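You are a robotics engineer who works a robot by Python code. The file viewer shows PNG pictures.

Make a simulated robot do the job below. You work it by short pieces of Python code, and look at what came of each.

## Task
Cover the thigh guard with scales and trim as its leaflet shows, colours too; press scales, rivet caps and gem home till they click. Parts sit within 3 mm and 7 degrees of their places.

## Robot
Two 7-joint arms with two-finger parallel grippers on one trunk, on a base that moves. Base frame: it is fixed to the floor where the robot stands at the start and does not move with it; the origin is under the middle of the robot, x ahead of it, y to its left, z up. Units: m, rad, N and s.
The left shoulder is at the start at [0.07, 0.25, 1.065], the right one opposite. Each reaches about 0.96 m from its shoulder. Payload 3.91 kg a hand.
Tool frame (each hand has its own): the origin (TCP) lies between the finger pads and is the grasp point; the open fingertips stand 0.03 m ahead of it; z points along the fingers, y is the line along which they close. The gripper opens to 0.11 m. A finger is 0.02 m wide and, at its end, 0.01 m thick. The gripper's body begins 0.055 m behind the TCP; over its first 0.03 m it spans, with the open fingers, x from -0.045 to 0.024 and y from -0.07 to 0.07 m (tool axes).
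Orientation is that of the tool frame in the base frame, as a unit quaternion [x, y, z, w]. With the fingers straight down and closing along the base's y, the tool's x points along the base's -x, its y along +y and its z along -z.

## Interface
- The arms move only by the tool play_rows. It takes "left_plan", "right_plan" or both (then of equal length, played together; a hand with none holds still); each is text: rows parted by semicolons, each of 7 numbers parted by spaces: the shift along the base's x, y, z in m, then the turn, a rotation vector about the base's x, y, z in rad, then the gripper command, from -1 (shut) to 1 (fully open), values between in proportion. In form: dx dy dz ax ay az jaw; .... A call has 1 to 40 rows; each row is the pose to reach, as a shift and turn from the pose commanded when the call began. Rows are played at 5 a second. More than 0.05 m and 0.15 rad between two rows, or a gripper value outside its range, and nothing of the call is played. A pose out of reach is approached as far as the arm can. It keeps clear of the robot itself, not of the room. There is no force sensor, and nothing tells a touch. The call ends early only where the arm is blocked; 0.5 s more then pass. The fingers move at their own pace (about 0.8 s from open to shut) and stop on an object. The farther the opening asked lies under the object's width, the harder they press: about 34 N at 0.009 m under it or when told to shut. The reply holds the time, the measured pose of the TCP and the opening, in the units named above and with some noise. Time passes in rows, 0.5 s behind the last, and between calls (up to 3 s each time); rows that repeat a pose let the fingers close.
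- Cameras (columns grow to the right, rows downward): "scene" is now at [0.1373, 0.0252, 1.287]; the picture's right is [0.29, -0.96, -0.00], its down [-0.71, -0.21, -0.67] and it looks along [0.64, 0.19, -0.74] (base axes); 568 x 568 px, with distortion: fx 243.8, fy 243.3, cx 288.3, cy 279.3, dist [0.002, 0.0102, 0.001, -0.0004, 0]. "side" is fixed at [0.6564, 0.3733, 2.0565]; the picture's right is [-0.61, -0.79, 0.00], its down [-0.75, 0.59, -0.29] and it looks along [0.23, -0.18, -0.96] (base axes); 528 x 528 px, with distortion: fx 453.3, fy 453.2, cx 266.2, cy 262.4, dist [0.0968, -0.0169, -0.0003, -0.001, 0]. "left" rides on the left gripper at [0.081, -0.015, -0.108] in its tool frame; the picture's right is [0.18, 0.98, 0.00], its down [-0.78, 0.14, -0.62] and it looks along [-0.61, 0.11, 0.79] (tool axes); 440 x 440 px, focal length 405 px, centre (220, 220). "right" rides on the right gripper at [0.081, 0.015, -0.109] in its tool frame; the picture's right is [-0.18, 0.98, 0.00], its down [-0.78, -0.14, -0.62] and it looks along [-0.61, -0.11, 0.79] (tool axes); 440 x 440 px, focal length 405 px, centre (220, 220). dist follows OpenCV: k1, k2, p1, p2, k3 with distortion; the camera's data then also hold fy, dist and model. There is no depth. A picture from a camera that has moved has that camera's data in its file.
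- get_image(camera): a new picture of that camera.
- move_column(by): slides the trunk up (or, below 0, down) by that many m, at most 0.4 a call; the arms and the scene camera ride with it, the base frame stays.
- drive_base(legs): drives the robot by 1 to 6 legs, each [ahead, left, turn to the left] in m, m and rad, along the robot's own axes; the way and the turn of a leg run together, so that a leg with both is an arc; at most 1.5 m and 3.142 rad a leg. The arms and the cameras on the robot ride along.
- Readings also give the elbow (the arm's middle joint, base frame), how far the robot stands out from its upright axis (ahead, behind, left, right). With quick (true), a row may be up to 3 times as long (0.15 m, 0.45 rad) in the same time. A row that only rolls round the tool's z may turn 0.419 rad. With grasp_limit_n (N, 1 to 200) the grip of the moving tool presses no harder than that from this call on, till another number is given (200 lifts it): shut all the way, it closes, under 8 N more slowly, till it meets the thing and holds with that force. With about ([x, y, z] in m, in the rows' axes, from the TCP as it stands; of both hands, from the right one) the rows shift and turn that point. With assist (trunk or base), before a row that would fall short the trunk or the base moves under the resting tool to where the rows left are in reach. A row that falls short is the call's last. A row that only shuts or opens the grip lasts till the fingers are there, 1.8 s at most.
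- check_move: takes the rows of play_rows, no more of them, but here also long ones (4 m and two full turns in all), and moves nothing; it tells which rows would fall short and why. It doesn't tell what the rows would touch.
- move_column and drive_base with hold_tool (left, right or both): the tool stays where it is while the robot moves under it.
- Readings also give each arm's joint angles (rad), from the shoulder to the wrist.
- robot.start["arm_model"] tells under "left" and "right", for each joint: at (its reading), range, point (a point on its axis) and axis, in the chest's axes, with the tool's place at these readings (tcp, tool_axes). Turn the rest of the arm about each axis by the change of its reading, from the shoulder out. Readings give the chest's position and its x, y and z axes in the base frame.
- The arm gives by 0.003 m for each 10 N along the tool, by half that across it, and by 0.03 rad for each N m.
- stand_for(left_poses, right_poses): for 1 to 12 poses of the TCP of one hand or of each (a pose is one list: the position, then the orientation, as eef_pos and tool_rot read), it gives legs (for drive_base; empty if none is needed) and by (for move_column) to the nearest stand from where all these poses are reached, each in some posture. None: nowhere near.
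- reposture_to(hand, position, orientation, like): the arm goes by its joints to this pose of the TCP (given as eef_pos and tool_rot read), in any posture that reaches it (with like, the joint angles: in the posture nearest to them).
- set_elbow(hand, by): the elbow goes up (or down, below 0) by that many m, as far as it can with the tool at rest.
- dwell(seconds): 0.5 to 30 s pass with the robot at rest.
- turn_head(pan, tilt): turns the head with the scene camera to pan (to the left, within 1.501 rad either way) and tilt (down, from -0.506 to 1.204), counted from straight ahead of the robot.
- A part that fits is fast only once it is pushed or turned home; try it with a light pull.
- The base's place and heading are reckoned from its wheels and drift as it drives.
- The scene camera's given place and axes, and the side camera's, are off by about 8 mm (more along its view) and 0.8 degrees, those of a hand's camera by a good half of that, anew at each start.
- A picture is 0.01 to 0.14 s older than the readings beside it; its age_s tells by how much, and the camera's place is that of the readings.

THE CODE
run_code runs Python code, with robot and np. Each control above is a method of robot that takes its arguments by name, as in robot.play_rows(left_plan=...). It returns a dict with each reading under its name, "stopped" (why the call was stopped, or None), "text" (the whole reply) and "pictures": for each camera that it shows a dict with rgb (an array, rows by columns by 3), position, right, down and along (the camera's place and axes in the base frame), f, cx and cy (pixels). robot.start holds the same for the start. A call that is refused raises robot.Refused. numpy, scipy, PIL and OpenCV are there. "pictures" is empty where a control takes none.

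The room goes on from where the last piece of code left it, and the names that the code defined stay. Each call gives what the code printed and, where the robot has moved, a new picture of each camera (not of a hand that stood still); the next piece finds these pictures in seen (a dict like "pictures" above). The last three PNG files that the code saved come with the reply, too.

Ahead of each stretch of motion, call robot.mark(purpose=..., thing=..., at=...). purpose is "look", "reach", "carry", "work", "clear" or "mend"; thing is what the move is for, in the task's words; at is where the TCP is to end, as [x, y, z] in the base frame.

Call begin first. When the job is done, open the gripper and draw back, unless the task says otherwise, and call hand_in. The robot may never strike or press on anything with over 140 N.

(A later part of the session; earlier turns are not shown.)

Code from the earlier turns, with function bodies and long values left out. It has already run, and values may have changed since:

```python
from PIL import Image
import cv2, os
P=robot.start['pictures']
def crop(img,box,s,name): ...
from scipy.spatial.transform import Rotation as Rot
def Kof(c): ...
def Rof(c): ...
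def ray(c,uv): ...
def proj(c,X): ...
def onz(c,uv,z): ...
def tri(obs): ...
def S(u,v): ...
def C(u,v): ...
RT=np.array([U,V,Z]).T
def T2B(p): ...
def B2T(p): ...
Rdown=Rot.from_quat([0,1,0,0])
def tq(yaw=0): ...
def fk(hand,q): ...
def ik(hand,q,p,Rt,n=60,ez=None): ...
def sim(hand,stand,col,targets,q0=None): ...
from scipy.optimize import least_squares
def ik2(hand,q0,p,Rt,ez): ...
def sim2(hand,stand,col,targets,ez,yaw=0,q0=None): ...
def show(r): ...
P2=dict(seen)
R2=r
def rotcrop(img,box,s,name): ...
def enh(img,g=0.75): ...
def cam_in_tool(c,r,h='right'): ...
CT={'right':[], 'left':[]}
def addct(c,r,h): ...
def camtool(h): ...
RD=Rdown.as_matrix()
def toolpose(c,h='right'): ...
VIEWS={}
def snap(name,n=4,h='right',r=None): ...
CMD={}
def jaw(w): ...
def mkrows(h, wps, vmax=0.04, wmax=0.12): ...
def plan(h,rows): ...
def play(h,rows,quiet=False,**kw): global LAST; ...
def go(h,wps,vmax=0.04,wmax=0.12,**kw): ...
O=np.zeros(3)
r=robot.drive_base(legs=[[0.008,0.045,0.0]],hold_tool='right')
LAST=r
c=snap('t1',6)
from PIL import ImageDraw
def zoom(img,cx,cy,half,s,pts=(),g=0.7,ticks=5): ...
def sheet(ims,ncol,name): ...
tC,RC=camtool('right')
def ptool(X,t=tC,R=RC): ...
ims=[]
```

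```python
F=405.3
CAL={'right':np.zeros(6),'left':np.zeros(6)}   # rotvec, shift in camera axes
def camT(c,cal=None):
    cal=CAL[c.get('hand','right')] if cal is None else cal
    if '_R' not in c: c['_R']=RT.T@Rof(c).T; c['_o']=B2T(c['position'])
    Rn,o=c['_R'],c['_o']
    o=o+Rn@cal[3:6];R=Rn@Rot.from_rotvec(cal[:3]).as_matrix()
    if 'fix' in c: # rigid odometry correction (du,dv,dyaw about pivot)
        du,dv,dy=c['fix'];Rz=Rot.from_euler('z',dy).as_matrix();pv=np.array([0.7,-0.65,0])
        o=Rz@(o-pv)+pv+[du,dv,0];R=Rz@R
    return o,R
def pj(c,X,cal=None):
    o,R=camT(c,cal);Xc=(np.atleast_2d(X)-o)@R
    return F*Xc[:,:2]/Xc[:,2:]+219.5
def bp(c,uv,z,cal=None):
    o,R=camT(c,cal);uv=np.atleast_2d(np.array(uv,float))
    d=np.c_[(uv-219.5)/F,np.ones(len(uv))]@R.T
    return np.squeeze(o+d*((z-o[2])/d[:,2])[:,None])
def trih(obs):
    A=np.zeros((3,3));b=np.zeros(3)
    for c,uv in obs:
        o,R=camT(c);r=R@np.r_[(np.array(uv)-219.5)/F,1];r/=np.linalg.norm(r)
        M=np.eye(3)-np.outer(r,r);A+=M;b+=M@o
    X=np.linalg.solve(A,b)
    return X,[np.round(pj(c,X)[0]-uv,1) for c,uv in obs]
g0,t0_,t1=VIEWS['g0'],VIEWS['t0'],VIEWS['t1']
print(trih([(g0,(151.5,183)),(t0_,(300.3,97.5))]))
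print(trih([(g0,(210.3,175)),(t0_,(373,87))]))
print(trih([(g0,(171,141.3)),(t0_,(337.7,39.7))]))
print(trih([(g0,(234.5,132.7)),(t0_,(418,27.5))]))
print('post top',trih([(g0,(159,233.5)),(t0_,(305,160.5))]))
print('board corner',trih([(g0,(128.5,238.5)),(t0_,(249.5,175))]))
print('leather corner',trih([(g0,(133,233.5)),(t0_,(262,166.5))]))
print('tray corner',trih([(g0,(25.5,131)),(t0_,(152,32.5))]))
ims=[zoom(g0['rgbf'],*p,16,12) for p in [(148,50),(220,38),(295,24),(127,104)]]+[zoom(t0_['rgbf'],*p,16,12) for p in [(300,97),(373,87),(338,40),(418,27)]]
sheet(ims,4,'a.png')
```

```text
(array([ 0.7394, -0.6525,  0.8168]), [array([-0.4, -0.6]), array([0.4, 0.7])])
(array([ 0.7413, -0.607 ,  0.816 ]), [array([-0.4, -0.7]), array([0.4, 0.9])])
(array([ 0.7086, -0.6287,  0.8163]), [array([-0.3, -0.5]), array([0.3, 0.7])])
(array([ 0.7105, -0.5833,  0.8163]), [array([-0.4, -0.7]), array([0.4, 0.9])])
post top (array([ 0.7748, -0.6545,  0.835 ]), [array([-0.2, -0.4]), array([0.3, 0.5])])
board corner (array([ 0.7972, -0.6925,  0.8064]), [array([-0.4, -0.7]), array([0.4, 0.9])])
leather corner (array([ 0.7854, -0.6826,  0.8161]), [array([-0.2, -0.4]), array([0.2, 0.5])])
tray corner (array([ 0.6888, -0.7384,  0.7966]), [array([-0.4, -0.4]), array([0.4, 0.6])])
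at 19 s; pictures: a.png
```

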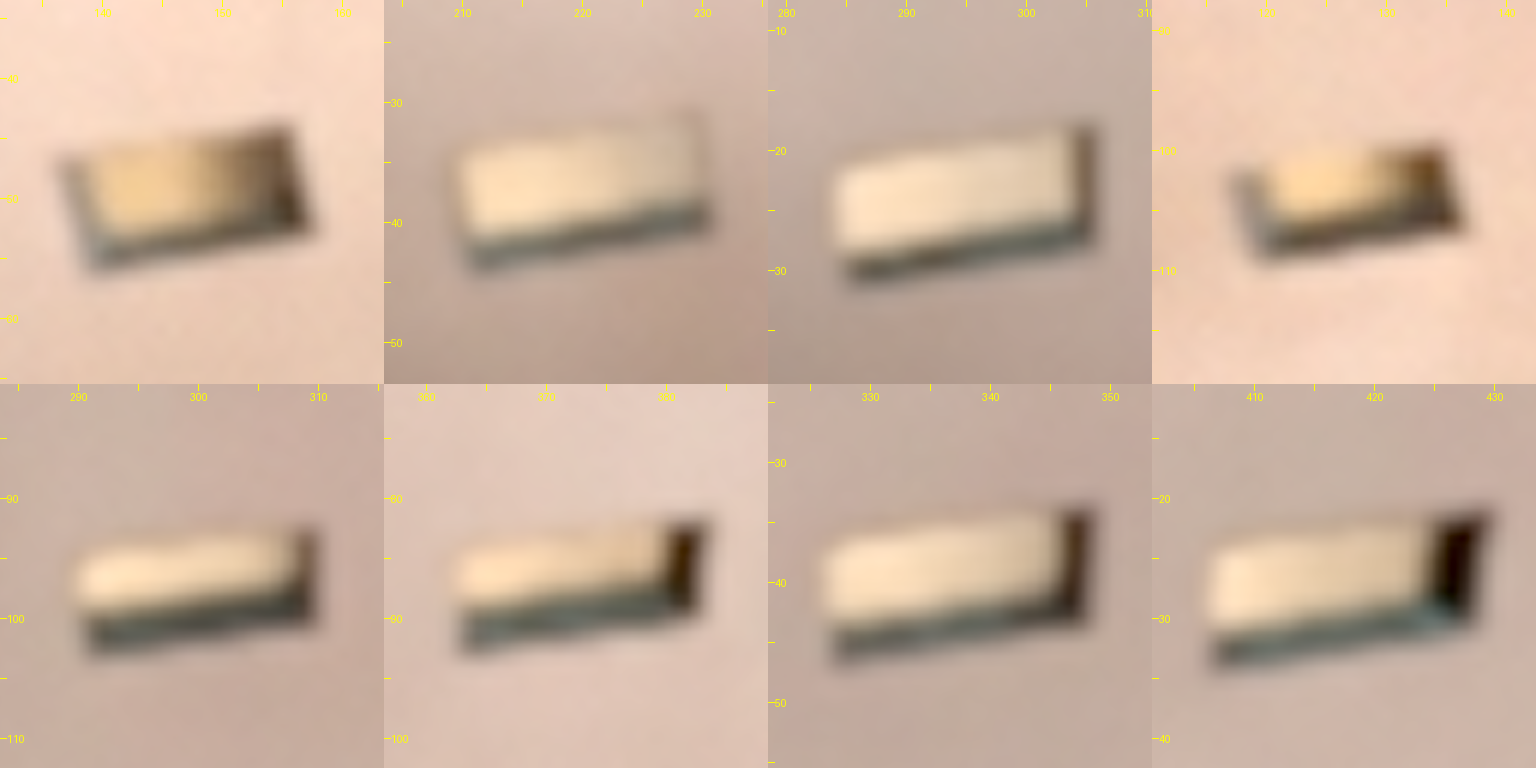

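```python
from scipy.ndimage import gaussian_filter
def polymask(poly,X,Y,soft=0.15):
    poly=np.asarray(poly);n=len(poly)
    ar=np.sum(poly[:,0]*np.roll(poly[:,1],-1)-poly[:,1]*np.roll(poly[:,0],-1));sg=np.sign(ar) or 1
    m=np.ones_like(X)
    for i in range(n):
        a,b=poly[i],poly[(i+1)%n];e=b-a;L=np.hypot(*e)+1e-9
        d=sg*(e[0]*(Y-a[1])-e[1]*(X-a[0]))/L
        m*=np.clip(0.5+d/(2*soft),0,1)
    return m
def slot_corners(p,a,b,yaw):
    c,s=np.cos(yaw),np.sin(yaw);eu=np.array([c,s,0]);ev=np.array([-s,c,0])
    return np.array([p-eu*b/2-ev*a/2,p-eu*b/2+ev*a/2,p+eu*b/2+ev*a/2,p+eu*b/2-ev*a/2])
SLOTD=[0.0132,0.0062,0.007,0.9]
def fitslot(c,p,yaw=0.0,free=False,dims=None,margin=4):
    p=np.array(p,float);D=list(dims or SLOTD)
    uv=pj(c,slot_corners(p,D[0],D[1],yaw));x0,y0=np.floor(uv.min(0)-margin).astype(int);x1,y1=np.ceil(uv.max(0)+margin).astype(int)
    x0=max(x0,0);y0=max(y0,0);x1=min(x1,439);y1=min(y1,439)
    I=c['rgbf'][y0:y1+1,x0:x1+1];ss=4
    X,Y=np.meshgrid(x0-.5+(np.arange((x1-x0+1)*ss)+.5)/ss,y0-.5+(np.arange((y1-y0+1)*ss)+.5)/ss)
    xn=(X-X.mean())/10;yn=(Y-Y.mean())/10;o,_=camT(c)
    def res(x):
        d=D if not free else [x[2]*1e-3,x[3]*1e-3,x[4]*1e-3,x[5]]
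        q=p+[x[0]*1e-3,x[1]*1e-3,0];T=slot_corners(q,d[0],d[1],yaw);B=T-[0,0,d[2]]
        t,b=pj(c,T),pj(c,B);mt=polymask(t,X,Y);mb=polymask(b,X,Y)*mt
        i,j=(2,3) if o[0]<q[0] else (0,1)
        mf=np.minimum(polymask([t[i],t[j],b[j],b[i]],X,Y)*mt,mt-mb);ms=np.clip(mt-mb-mf,0,1)
        L=1-mt;A=[L,L*xn,L*yn,mb,mb*xn,mb*xn*xn,mf,mf*xn,ms]
        A=np.array([gaussian_filter(m,d[3]*ss,mode='nearest').reshape(I.shape[0],ss,I.shape[1],ss).mean((1,3)).ravel() for m in A]).T
        co=np.linalg.solve(A.T@A+1e-3*np.eye(A.shape[1]),A.T@I.reshape(-1,3))
        return (A@co-I.reshape(-1,3)).ravel()
    s=least_squares(res,[0.01,0.01]+([D[0]*1e3,D[1]*1e3,D[2]*1e3,D[3]] if free else []),diff_step=None,x_scale=1.0,jac=lambda x:np.array([(res(x+0.02*e)-res(x-0.02*e))/0.04 for e in np.eye(len(x))]).T,max_nfev=15)
    q=p+[s.x[0]*1e-3,s.x[1]*1e-3,0]
    return q,pj(c,q)[0],np.sqrt(np.mean(s.fun**2)),s.x[2:]
# slot names: row 1..5, index from the right (low v) to the left
px_g0={(2,0):(148,50),(2,1):(220,37.5),(2,2):(295,24.5),(3,0):(127,104),(3,1):(193.5,93.5),(3,2):(262.5,83),(3,3):(333,71.5),(4,0):(171,141.3),(4,1):(234.5,132.7),(4,2):(299,122.7),(5,0):(151.5,183),(5,1):(210.3,175),(5,2):(270,166.7),(5,3):(332.3,158)}
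for k,uv in px_g0.items():
    q,u2,e,d=fitslot(g0,bp(g0,uv,0.8163),yaw=-0.03,free=True);print(k,q,u2,round(e,2),d)
```

```text
(2, 0) [ 0.6461 -0.6269  0.8163] [147.0521  50.1212] 1.0 [12.1234  5.68    6.3088  0.8927]
(2, 1) [ 0.6477 -0.5811  0.8163] [220.2356  37.8895] 1.48 [12.85    5.4008  6.4189  0.9284]
(2, 2) [ 0.6491 -0.5357  0.8163] [295.3063  25.0122] 1.86 [12.56    5.5795  7.0813  0.8209]
(3, 0) [ 0.677  -0.6506  0.8163] [126.7282 104.4943] 1.18 [12.3243  5.3571  6.387   0.8651]
(3, 1) [ 0.6786 -0.605   0.8163] [193.4424  94.0332] 1.28 [12.0409  5.4558  6.5169  0.863 ]
(3, 2) [ 0.68   -0.5594  0.8163] [262.3415  83.0997] 1.28 [12.4606  5.3409  6.5559  0.826 ]
(3, 3) [ 0.6814 -0.514   0.8163] [333.2094  71.7381] 1.75 [12.4641  5.4855  6.5437  0.8172]
(4, 0) [ 0.7094 -0.629   0.8163] [170.6001 141.8224] 1.38 [12.3806  5.5171  6.5179  0.888 ]
(4, 1) [ 0.7107 -0.5834  0.8163] [234.0185 132.2836] 1.42 [12.291   5.5886  6.3101  0.8087]
(4, 2) [ 0.7122 -0.5379  0.8163] [299.118  122.7072] 1.58 [12.3769  5.4209  6.2253  0.787 ]
(5, 0) [ 0.7401 -0.6527  0.8163] [151.2407 182.8698] 1.13 [11.8484  5.4703  6.061   0.8411]
(5, 1) [ 0.7415 -0.6072  0.8163] [209.7992 174.6819] 1.19 [12.2725  5.7612  6.2507  0.8036]
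(5, 2) [ 0.7432 -0.5616  0.8163] [270.1428 166.5772] 1.37 [12.2531  5.1639  6.2403  0.8727]
(5, 3) [ 0.7447 -0.5162  0.8163] [332.0146 157.9928] 1.38 [12.3723  5.0893  6.2174  0.8404]
at 19 s; pictures: none, as the robot has not moved
```

```python
SLOTD=[0.0124,0.0054,0.0064,0.85]
NR={1:2,2:3,3:4,4:3,5:4}
G=np.array([0.6793,-0.5822,0.8163,-0.033,0.0318,0.0455])  # centre of row 3, yaw, pitches
def gpt(du,dv,dz=0,g=None):
    g=G if g is None else g;c,s=np.cos(g[3]),np.sin(g[3])
    return np.array([g[0]+c*du-s*dv,g[1]+s*du+c*dv,g[2]+dz])
def slot(k,g=None):
    g=G if g is None else g
    return gpt((k[0]-3)*g[4],(k[1]-(NR[k[0]]-1)/2)*g[5],0,g)
SOBS=[]
def addslots(name,keys,off=(0,0,0)):
    c=VIEWS[name]
    for k in keys:
        q,uv,e,_=fitslot(c,slot(k)+off,yaw=G[3]);print(name,k,np.round((q-slot(k))*1000,2),round(e,2))
        SOBS.append((name,k,uv))
addslots('g0',px_g0.keys());addslots('t0',[(5,0),(5,1),(4,0),(4,1)]);addslots('t1',[(5,0),(5,1),(4,0),(4,1)])
FOBS=[(0.1099,-1,1,(95.3,164.3)),(0.1099,-1,-1,(110,201.5)),(0.1099,1,1,(371.3,121.3)),(0.1099,1,-1,(369.3,166)),
      (0.0703,-1,1,(141.3,157)),(0.0703,-1,-1,(154,196)),(0.0703,1,1,(318.8,129)),(0.0703,1,-1,(319.3,170))]
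def ptl(X,cal=None,h='right'):
    cal=CAL[h] if cal is None else cal;t,R=camtool(h)
    return ptool(X,t+R@cal[3:6],R@Rot.from_rotvec(cal[:3]).as_matrix())
def BA(verbose=True):
    global G
    names=sorted(set(o[0] for o in SOBS))
    def unpack(x): return x[:6],x[6:12],x[12:15],x[15:18]
    def res(x,parts=False):
        cal,g,fx,fg=unpack(x);out=[]
        for n in ('g0','t0'): VIEWS[n]['fix']=fx
        a=np.array([pj(VIEWS[n],slot(k,g),cal)[0]-uv for n,k,uv in SOBS])
        b=np.array([ptl([sx*fg[0],sy*(w/2+fg[2]),fg[1]],cal)[0]-uv for w,sy,sx,uv in FOBS])
        if parts:return a,b
        return np.r_[a.ravel()/0.3,b.ravel()/0.5,cal[:3]/0.008,cal[3:]/0.004,fx/[0.003,0.003,0.01],(fg-[0.009,0.03,0])/[0.002,0.001,0.0005]]
    s=least_squares(res,np.r_[CAL['right'],G,0,0,0,0.009,0.03,0],x_scale=1e-3)
    cal,G,fx,fg=unpack(s.x);CAL['right']=cal.copy();a,b=res(s.x,True)
    sdv=np.sqrt(np.diag(np.linalg.inv(s.jac.T@s.jac)))
    print('cal',cal,'\nG',G,'\nfix',fx,'finger',fg,'\nsd',np.round(sdv*1000,2),'\nrms',a.std(),b.std());
    if verbose:print(np.round(b,1).tolist())
BA()
```

```text
g0 (2, 0) [ 0.12 -0.32  0.  ] 1.39
g0 (2, 1) [ 0.18 -0.    0.  ] 1.65
g0 (2, 2) [ 0.1  -0.05  0.  ] 2.01
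g0 (3, 0) [-0.06 -0.25  0.  ] 1.2
g0 (3, 1) [ 0.   -0.21  0.  ] 1.47
g0 (3, 2) [-0.06  0.03  0.  ] 1.35
g0 (3, 3) [-0.13 -0.05  0.  ] 1.73
g0 (4, 0) [-0.18 -0.29  0.  ] 1.32
g0 (4, 1) [-0.25 -0.12  0.  ] 1.49
g0 (4, 2) [-0.3  -0.16  0.  ] 1.65
g0 (5, 0) [-0.43 -0.22  0.  ] 1.44
g0 (5, 1) [-0.41 -0.16  0.  ] 1.32
g0 (5, 2) [-0.47 -0.01  0.  ] 1.4
g0 (5, 3) [-0.55 -0.08  0.  ] 1.54
t0 (5, 0) [-1.24 -0.25  0.  ] 1.39
t0 (5, 1) [-1.18 -0.38  0.  ] 1.45
t0 (4, 0) [-1.   -0.21  0.  ] 1.85
t0 (4, 1) [-0.97 -0.39  0.  ] 1.66
t1 (5, 0) [ 0.41 -0.78  0.  ] 1.37
t1 (5, 1) [ 0.25 -0.77  0.  ] 1.5
t1 (4, 0) [ 0.48 -0.8   0.  ] 1.74
t1 (4, 1) [ 0.34 -0.89  0.  ] 1.76
cal [ 0.0135 -0.0042 -0.0031 -0.0045  0.0044 -0.0042] 
G [ 0.6767 -0.5883  0.8209 -0.0303  0.0314  0.0456] 
fix [ 0.0014 -0.0007  0.0025] finger [0.0095 0.0303 0.0002] 
sd [4.04 2.52 1.5  0.47 0.9  1.21 0.66 0.36 1.3  3.16 0.06 0.05 0.15 0.14 3.09 0.1  0.97 0.27] 
rms 0.19547140907182553 0.7923418389639743
[[-0.4, 0.7], [0.5, 1.0], [-0.1, -0.9], [-0.2, -2.2], [0.1, 0.5], [0.2, -0.0], [-0.5, -0.1], [0.5, 1.1]]
at 19 s; pictures: none, as the robot has not moved
```

```python
def ortho(c,cu,cv_,z,hu,hv,res=0.0002,g=0.7,grid=0.01,marks=(),norm=True,slope=0):
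    nu,nv=int(2*hu/res),int(2*hv/res)
    uu=cu+hu-(np.arange(nu)+.5)*res;vv=cv_+hv-(np.arange(nv)+.5)*res
    VV,UU=np.meshgrid(vv,uu);uv=pj(c,np.c_[UU.ravel(),VV.ravel(),z+slope*(UU.ravel()-cu)]).astype(np.float32)
    o=cv2.remap(c['rgbf'].astype(np.float32),uv[:,0].reshape(nu,nv),uv[:,1].reshape(nu,nv),cv2.INTER_CUBIC)
    o=np.clip(o,0,255);mx=np.percentile(o,99.7) if norm else 255;o=np.clip(o/mx,0,1)**g*255
    I=Image.fromarray(o.astype(np.uint8));d=ImageDraw.Draw(I)
    for k in range(int(np.ceil((cu-hu)/grid)),int((cu+hu)/grid)+1):
        y=(cu+hu-k*grid)/res;d.line([(0,y),(8,y)],fill='yellow');d.text((9,y-5),'%.0f'%(k*grid*1000),fill='yellow')
    for k in range(int(np.ceil((cv_-hv)/grid)),int(np.floor((cv_+hv)/grid))+1):
        x=(cv_+hv-k*grid)/res;d.line([(x,0),(x,8)],fill='yellow');d.text((x-12,9),'%.0f'%(k*grid*1000),fill='yellow')
    for m in marks:
        m=bp(c,pj(c,m)[0],z) if len(m)==3 else m
        x,y=(cv_+hv-m[1])/res,(cu+hu-m[0])/res;d.line([(x-5,y),(x+5,y)],fill='red');d.line([(x,y-5),(x,y+5)],fill='red')
    return I
ortho(t1,0.78,-0.80,0.825,0.1,0.1).save('a.png')
sheet([zoom(g0['rgbf'],35,180,56,7),zoom(t1['rgbf'],125,105,56,7)],2,'b.png')
```

```text
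at 19 s; pictures: a.png, b.png
```

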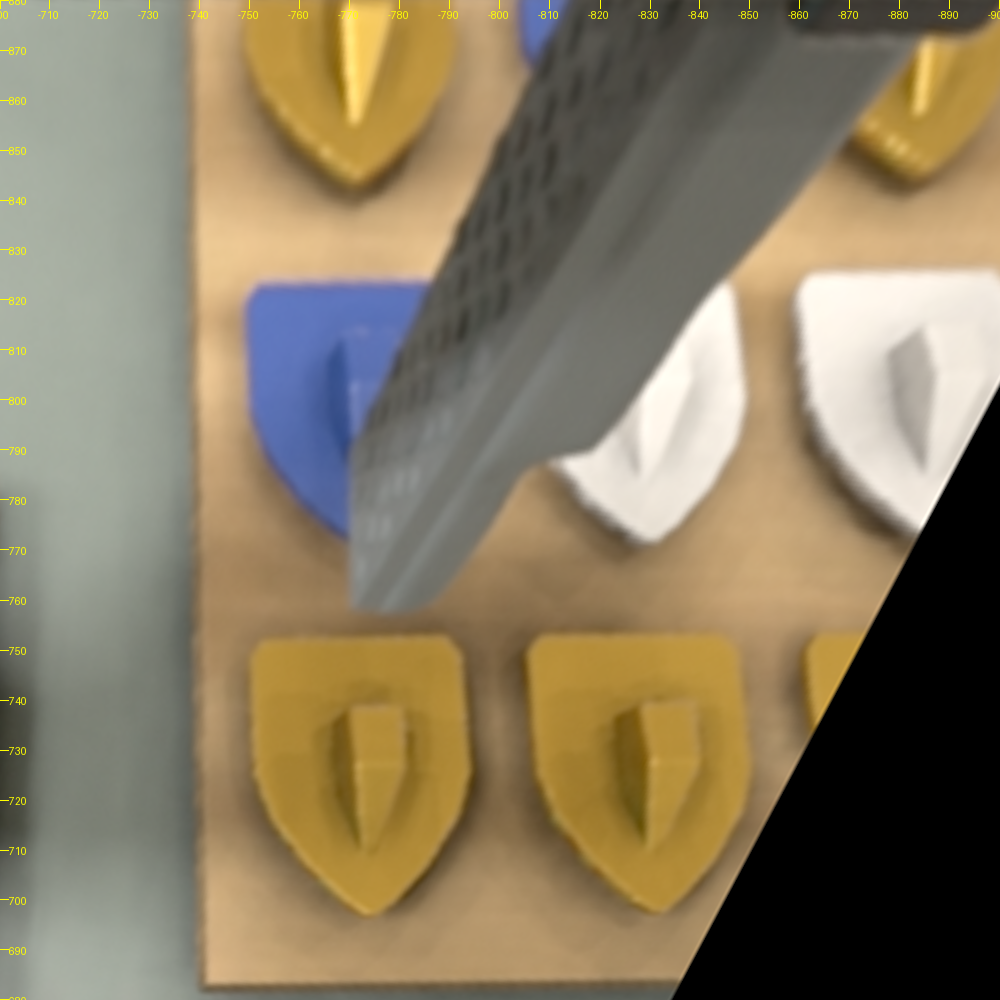

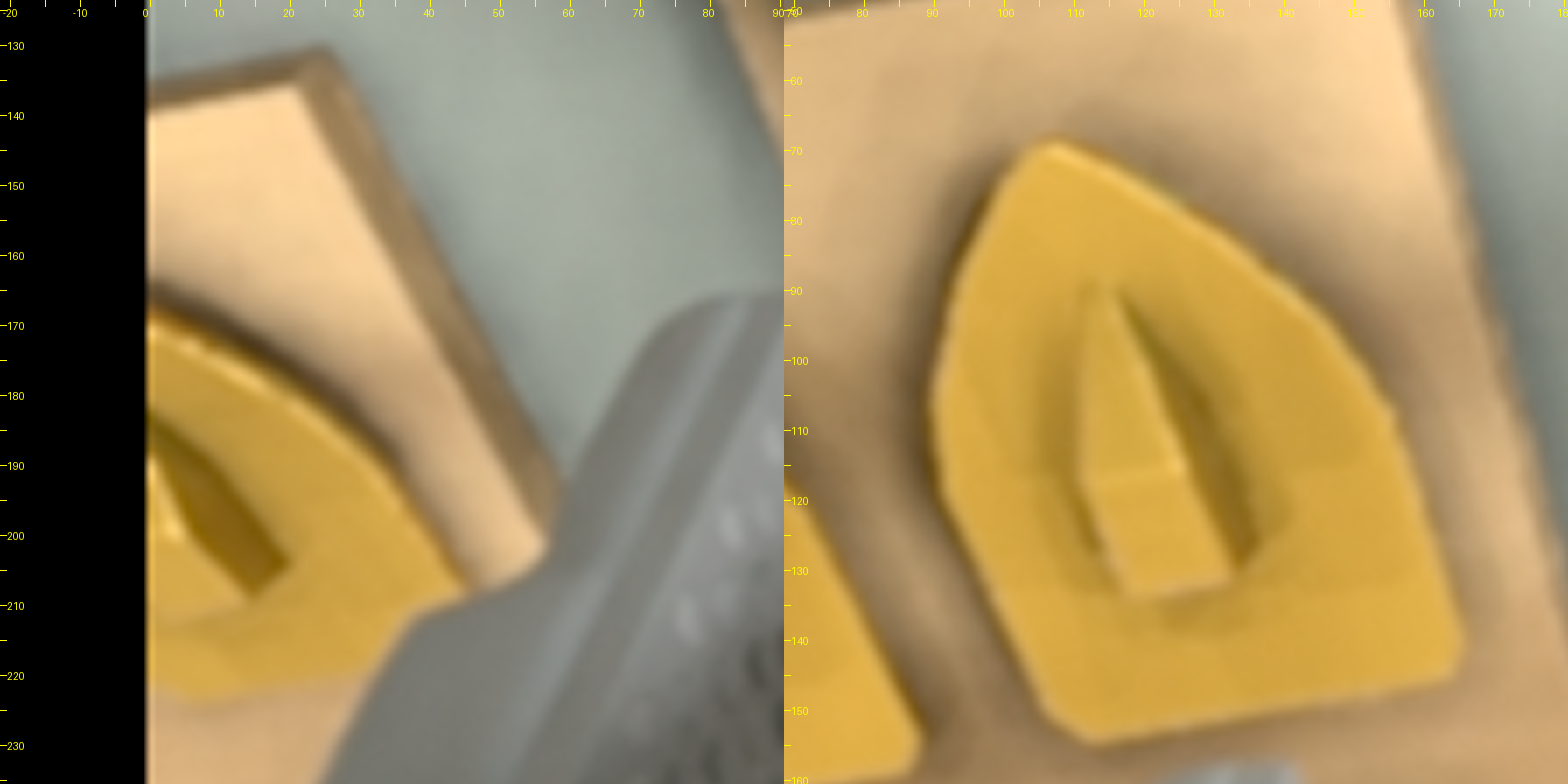

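```python
for n,a,b in [('rib top back L',(15,209),(132.5,131)),('rib top mid L',(3.5,200),(124.7,115.5)),('rib bot back L',(20.3,204.3),(136.3,126.5)),('plate shoulder',(34,189),(155.5,107)),('tray top',(21,135.7),(152.3,34.2))]:
    print(n,trih([(g0,a),(t1,b)]))
print('post top',trih([(g0,(159,233.5)),(t1,(306.2,162.5))]))
print('board corner',trih([(g0,(128.5,238.5)),(t0_,(249.5,175))]))
# symmetric estimate of heights from the two neighbouring gold scales and the white ones
for z in (0.815,0.82,0.825,0.83,0.835):
    print(z,bp(t1,[(106.5,68.5),(112,154.5),(164,144.5),(117.5,133.5),(132.5,131),(111,117.5),(124.7,115.5),(114,89)],z).round(4).tolist())
```

```text
rib top back L (array([ 0.7388, -0.7704,  0.8241]), [array([-0.1, -0.1]), array([0.1, 0.2])])
rib top mid L (array([ 0.7253, -0.7699,  0.8308]), [array([-0.3, -0.3]), array([0.3, 0.5])])
rib bot back L (array([ 0.739 , -0.7689,  0.8175]), [array([-0.3, -0.3]), array([0.3, 0.4])])
plate shoulder (array([ 0.7289, -0.7531,  0.8148]), [array([-0.3, -0.3]), array([0.3, 0.4])])
tray top (array([ 0.6858, -0.7437,  0.8111]), [array([-0.5, -0.5]), array([0.4, 0.7])])
post top (array([ 0.773 , -0.66  ,  0.8389]), [array([0. , 0.1]), array([-0. , -0.1])])
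board corner (array([ 0.7952, -0.6983,  0.8095]), [array([-0.3, -0.5]), array([0.3, 0.6])])
0.815 [[0.6992, -0.7768, 0.815], [0.7574, -0.7932, 0.815], [0.756, -0.7545, 0.815], [0.7425, -0.7841, 0.815], [0.7424, -0.7733, 0.815], [0.7306, -0.7847, 0.815], [0.7308, -0.7751, 0.815], [0.7123, -0.7764, 0.815]]
0.82 [[0.6979, -0.7751, 0.82], [0.755, -0.7913, 0.82], [0.7537, -0.7533, 0.82], [0.7404, -0.7823, 0.82], [0.7404, -0.7717, 0.82], [0.7287, -0.7829, 0.82], [0.7289, -0.7735, 0.82], [0.7109, -0.7747, 0.82]]
0.825 [[0.6967, -0.7735, 0.825], [0.7527, -0.7893, 0.825], [0.7513, -0.7521, 0.825], [0.7383, -0.7805, 0.825], [0.7383, -0.7702, 0.825], [0.7269, -0.7811, 0.825], [0.7271, -0.7719, 0.825], [0.7094, -0.7731, 0.825]]
0.83 [[0.6955, -0.7718, 0.83], [0.7503, -0.7873, 0.83], [0.749, -0.7509, 0.83], [0.7363, -0.7788, 0.83], [0.7362, -0.7686, 0.83], [0.7251, -0.7793, 0.83], [0.7252, -0.7703, 0.83], [0.7079, -0.7715, 0.83]]
0.835 [[0.6942, -0.7702, 0.835], [0.748, -0.7854, 0.835], [0.7467, -0.7496, 0.835], [0.7342, -0.777, 0.835], [0.7342, -0.767, 0.835], [0.7232, -0.7775, 0.835], [0.7234, -0.7687, 0.835], [0.7064, -0.7698, 0.835]]
at 19 s; pictures: none, as the robot has not moved
```

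```python
robot.mark(purpose='reach',thing='blue scale',at=list(T2B([0.809,-0.7735,0.85])))
YT=np.array([0,0,0.012])
r=go('right',[((0.79,-0.762,0.915),YT,jaw(0.04)),((0.809,-0.7735,0.878),YT,jaw(0.028),2)])
c=snap('h1',6)
sheet([zoom(c['rgbf'],220,150,110,4),ortho(c,0.81,-0.775,0.82,0.044,0.044,0.0001)],2,'a.png')
```

```text
t 20.3 stopped None T [ 0.8087 -0.7731  0.879 ] w 0.028 elbow [ 0.443 -0.852  1.1  ] q [ 0.16  1.18 -0.27  1.69  1.18 -1.52  0.27] chest z 1.2487
h1 tool [ 0.8092 -0.7735  0.8789] rot [-0.001  -0.0011  0.0107] cmd-meas [-0.2012 -0.0464 -0.942 ] [0.001  0.0011 0.0013]
at 20 s; pictures: scene, right, side, a.png
```

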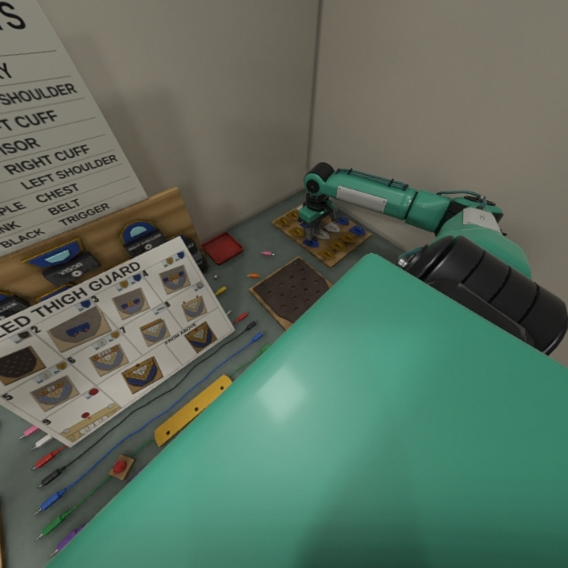

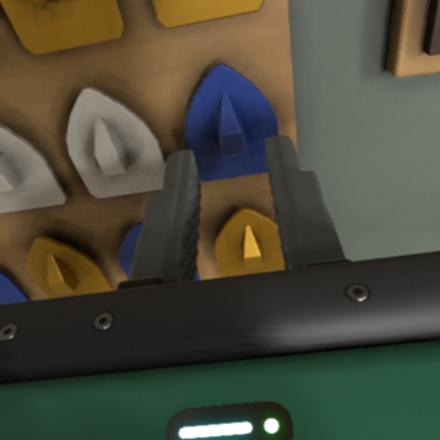

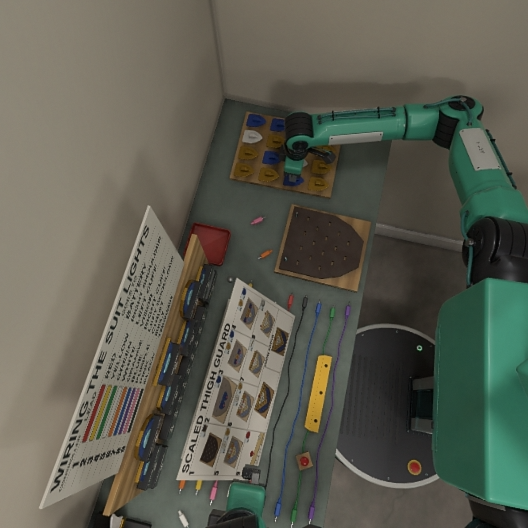

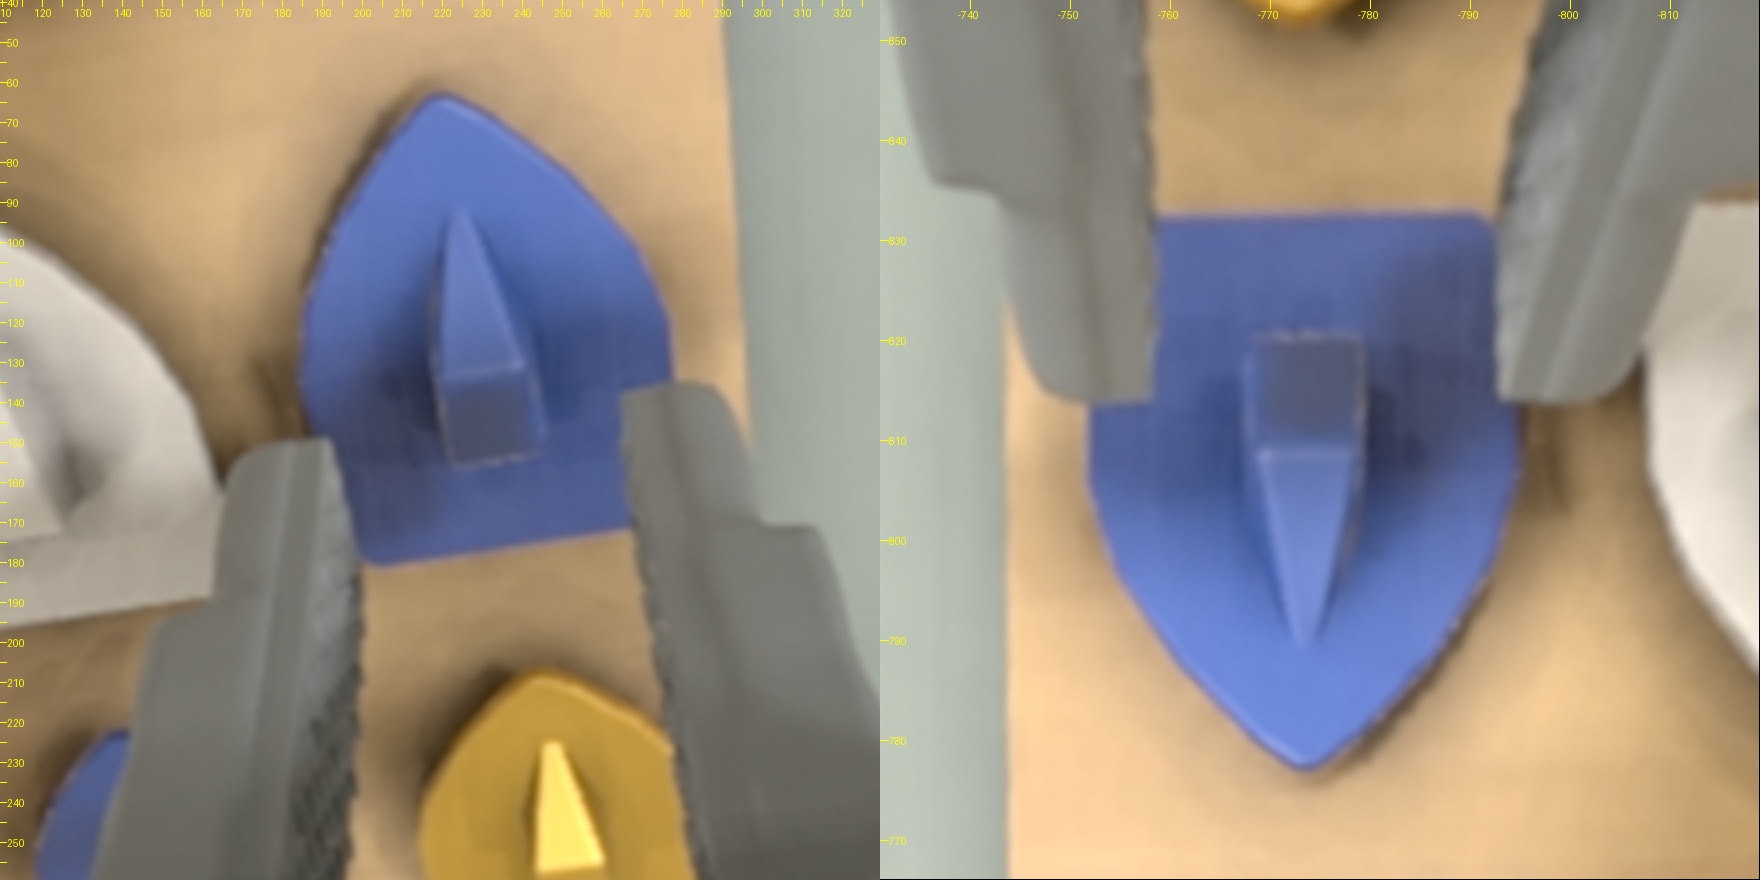

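```python
h1=VIEWS['h1']
sheet([zoom(h1['rgbf'],112,142,60,6,g=1.2),zoom(t1['rgbf'],50,220,60,6,g=1.2),zoom(t1['rgbf'],50,125,60,6),zoom(h1['rgbf'],240,245,60,6),zoom(t1['rgbf'],175,260,60,6),zoom(h1['rgbf'],60,265,60,6)],3,'a.png')
sheet([zoom(h1['rgbf'],210,30,60,6),zoom(h1['rgbf'],70,30,60,6),zoom(h1['rgbf'],230,165,60,6),zoom(h1['rgbf'],400,50,60,6)],2,'b.png')
```

```text
at 20 s; pictures: b.png
```

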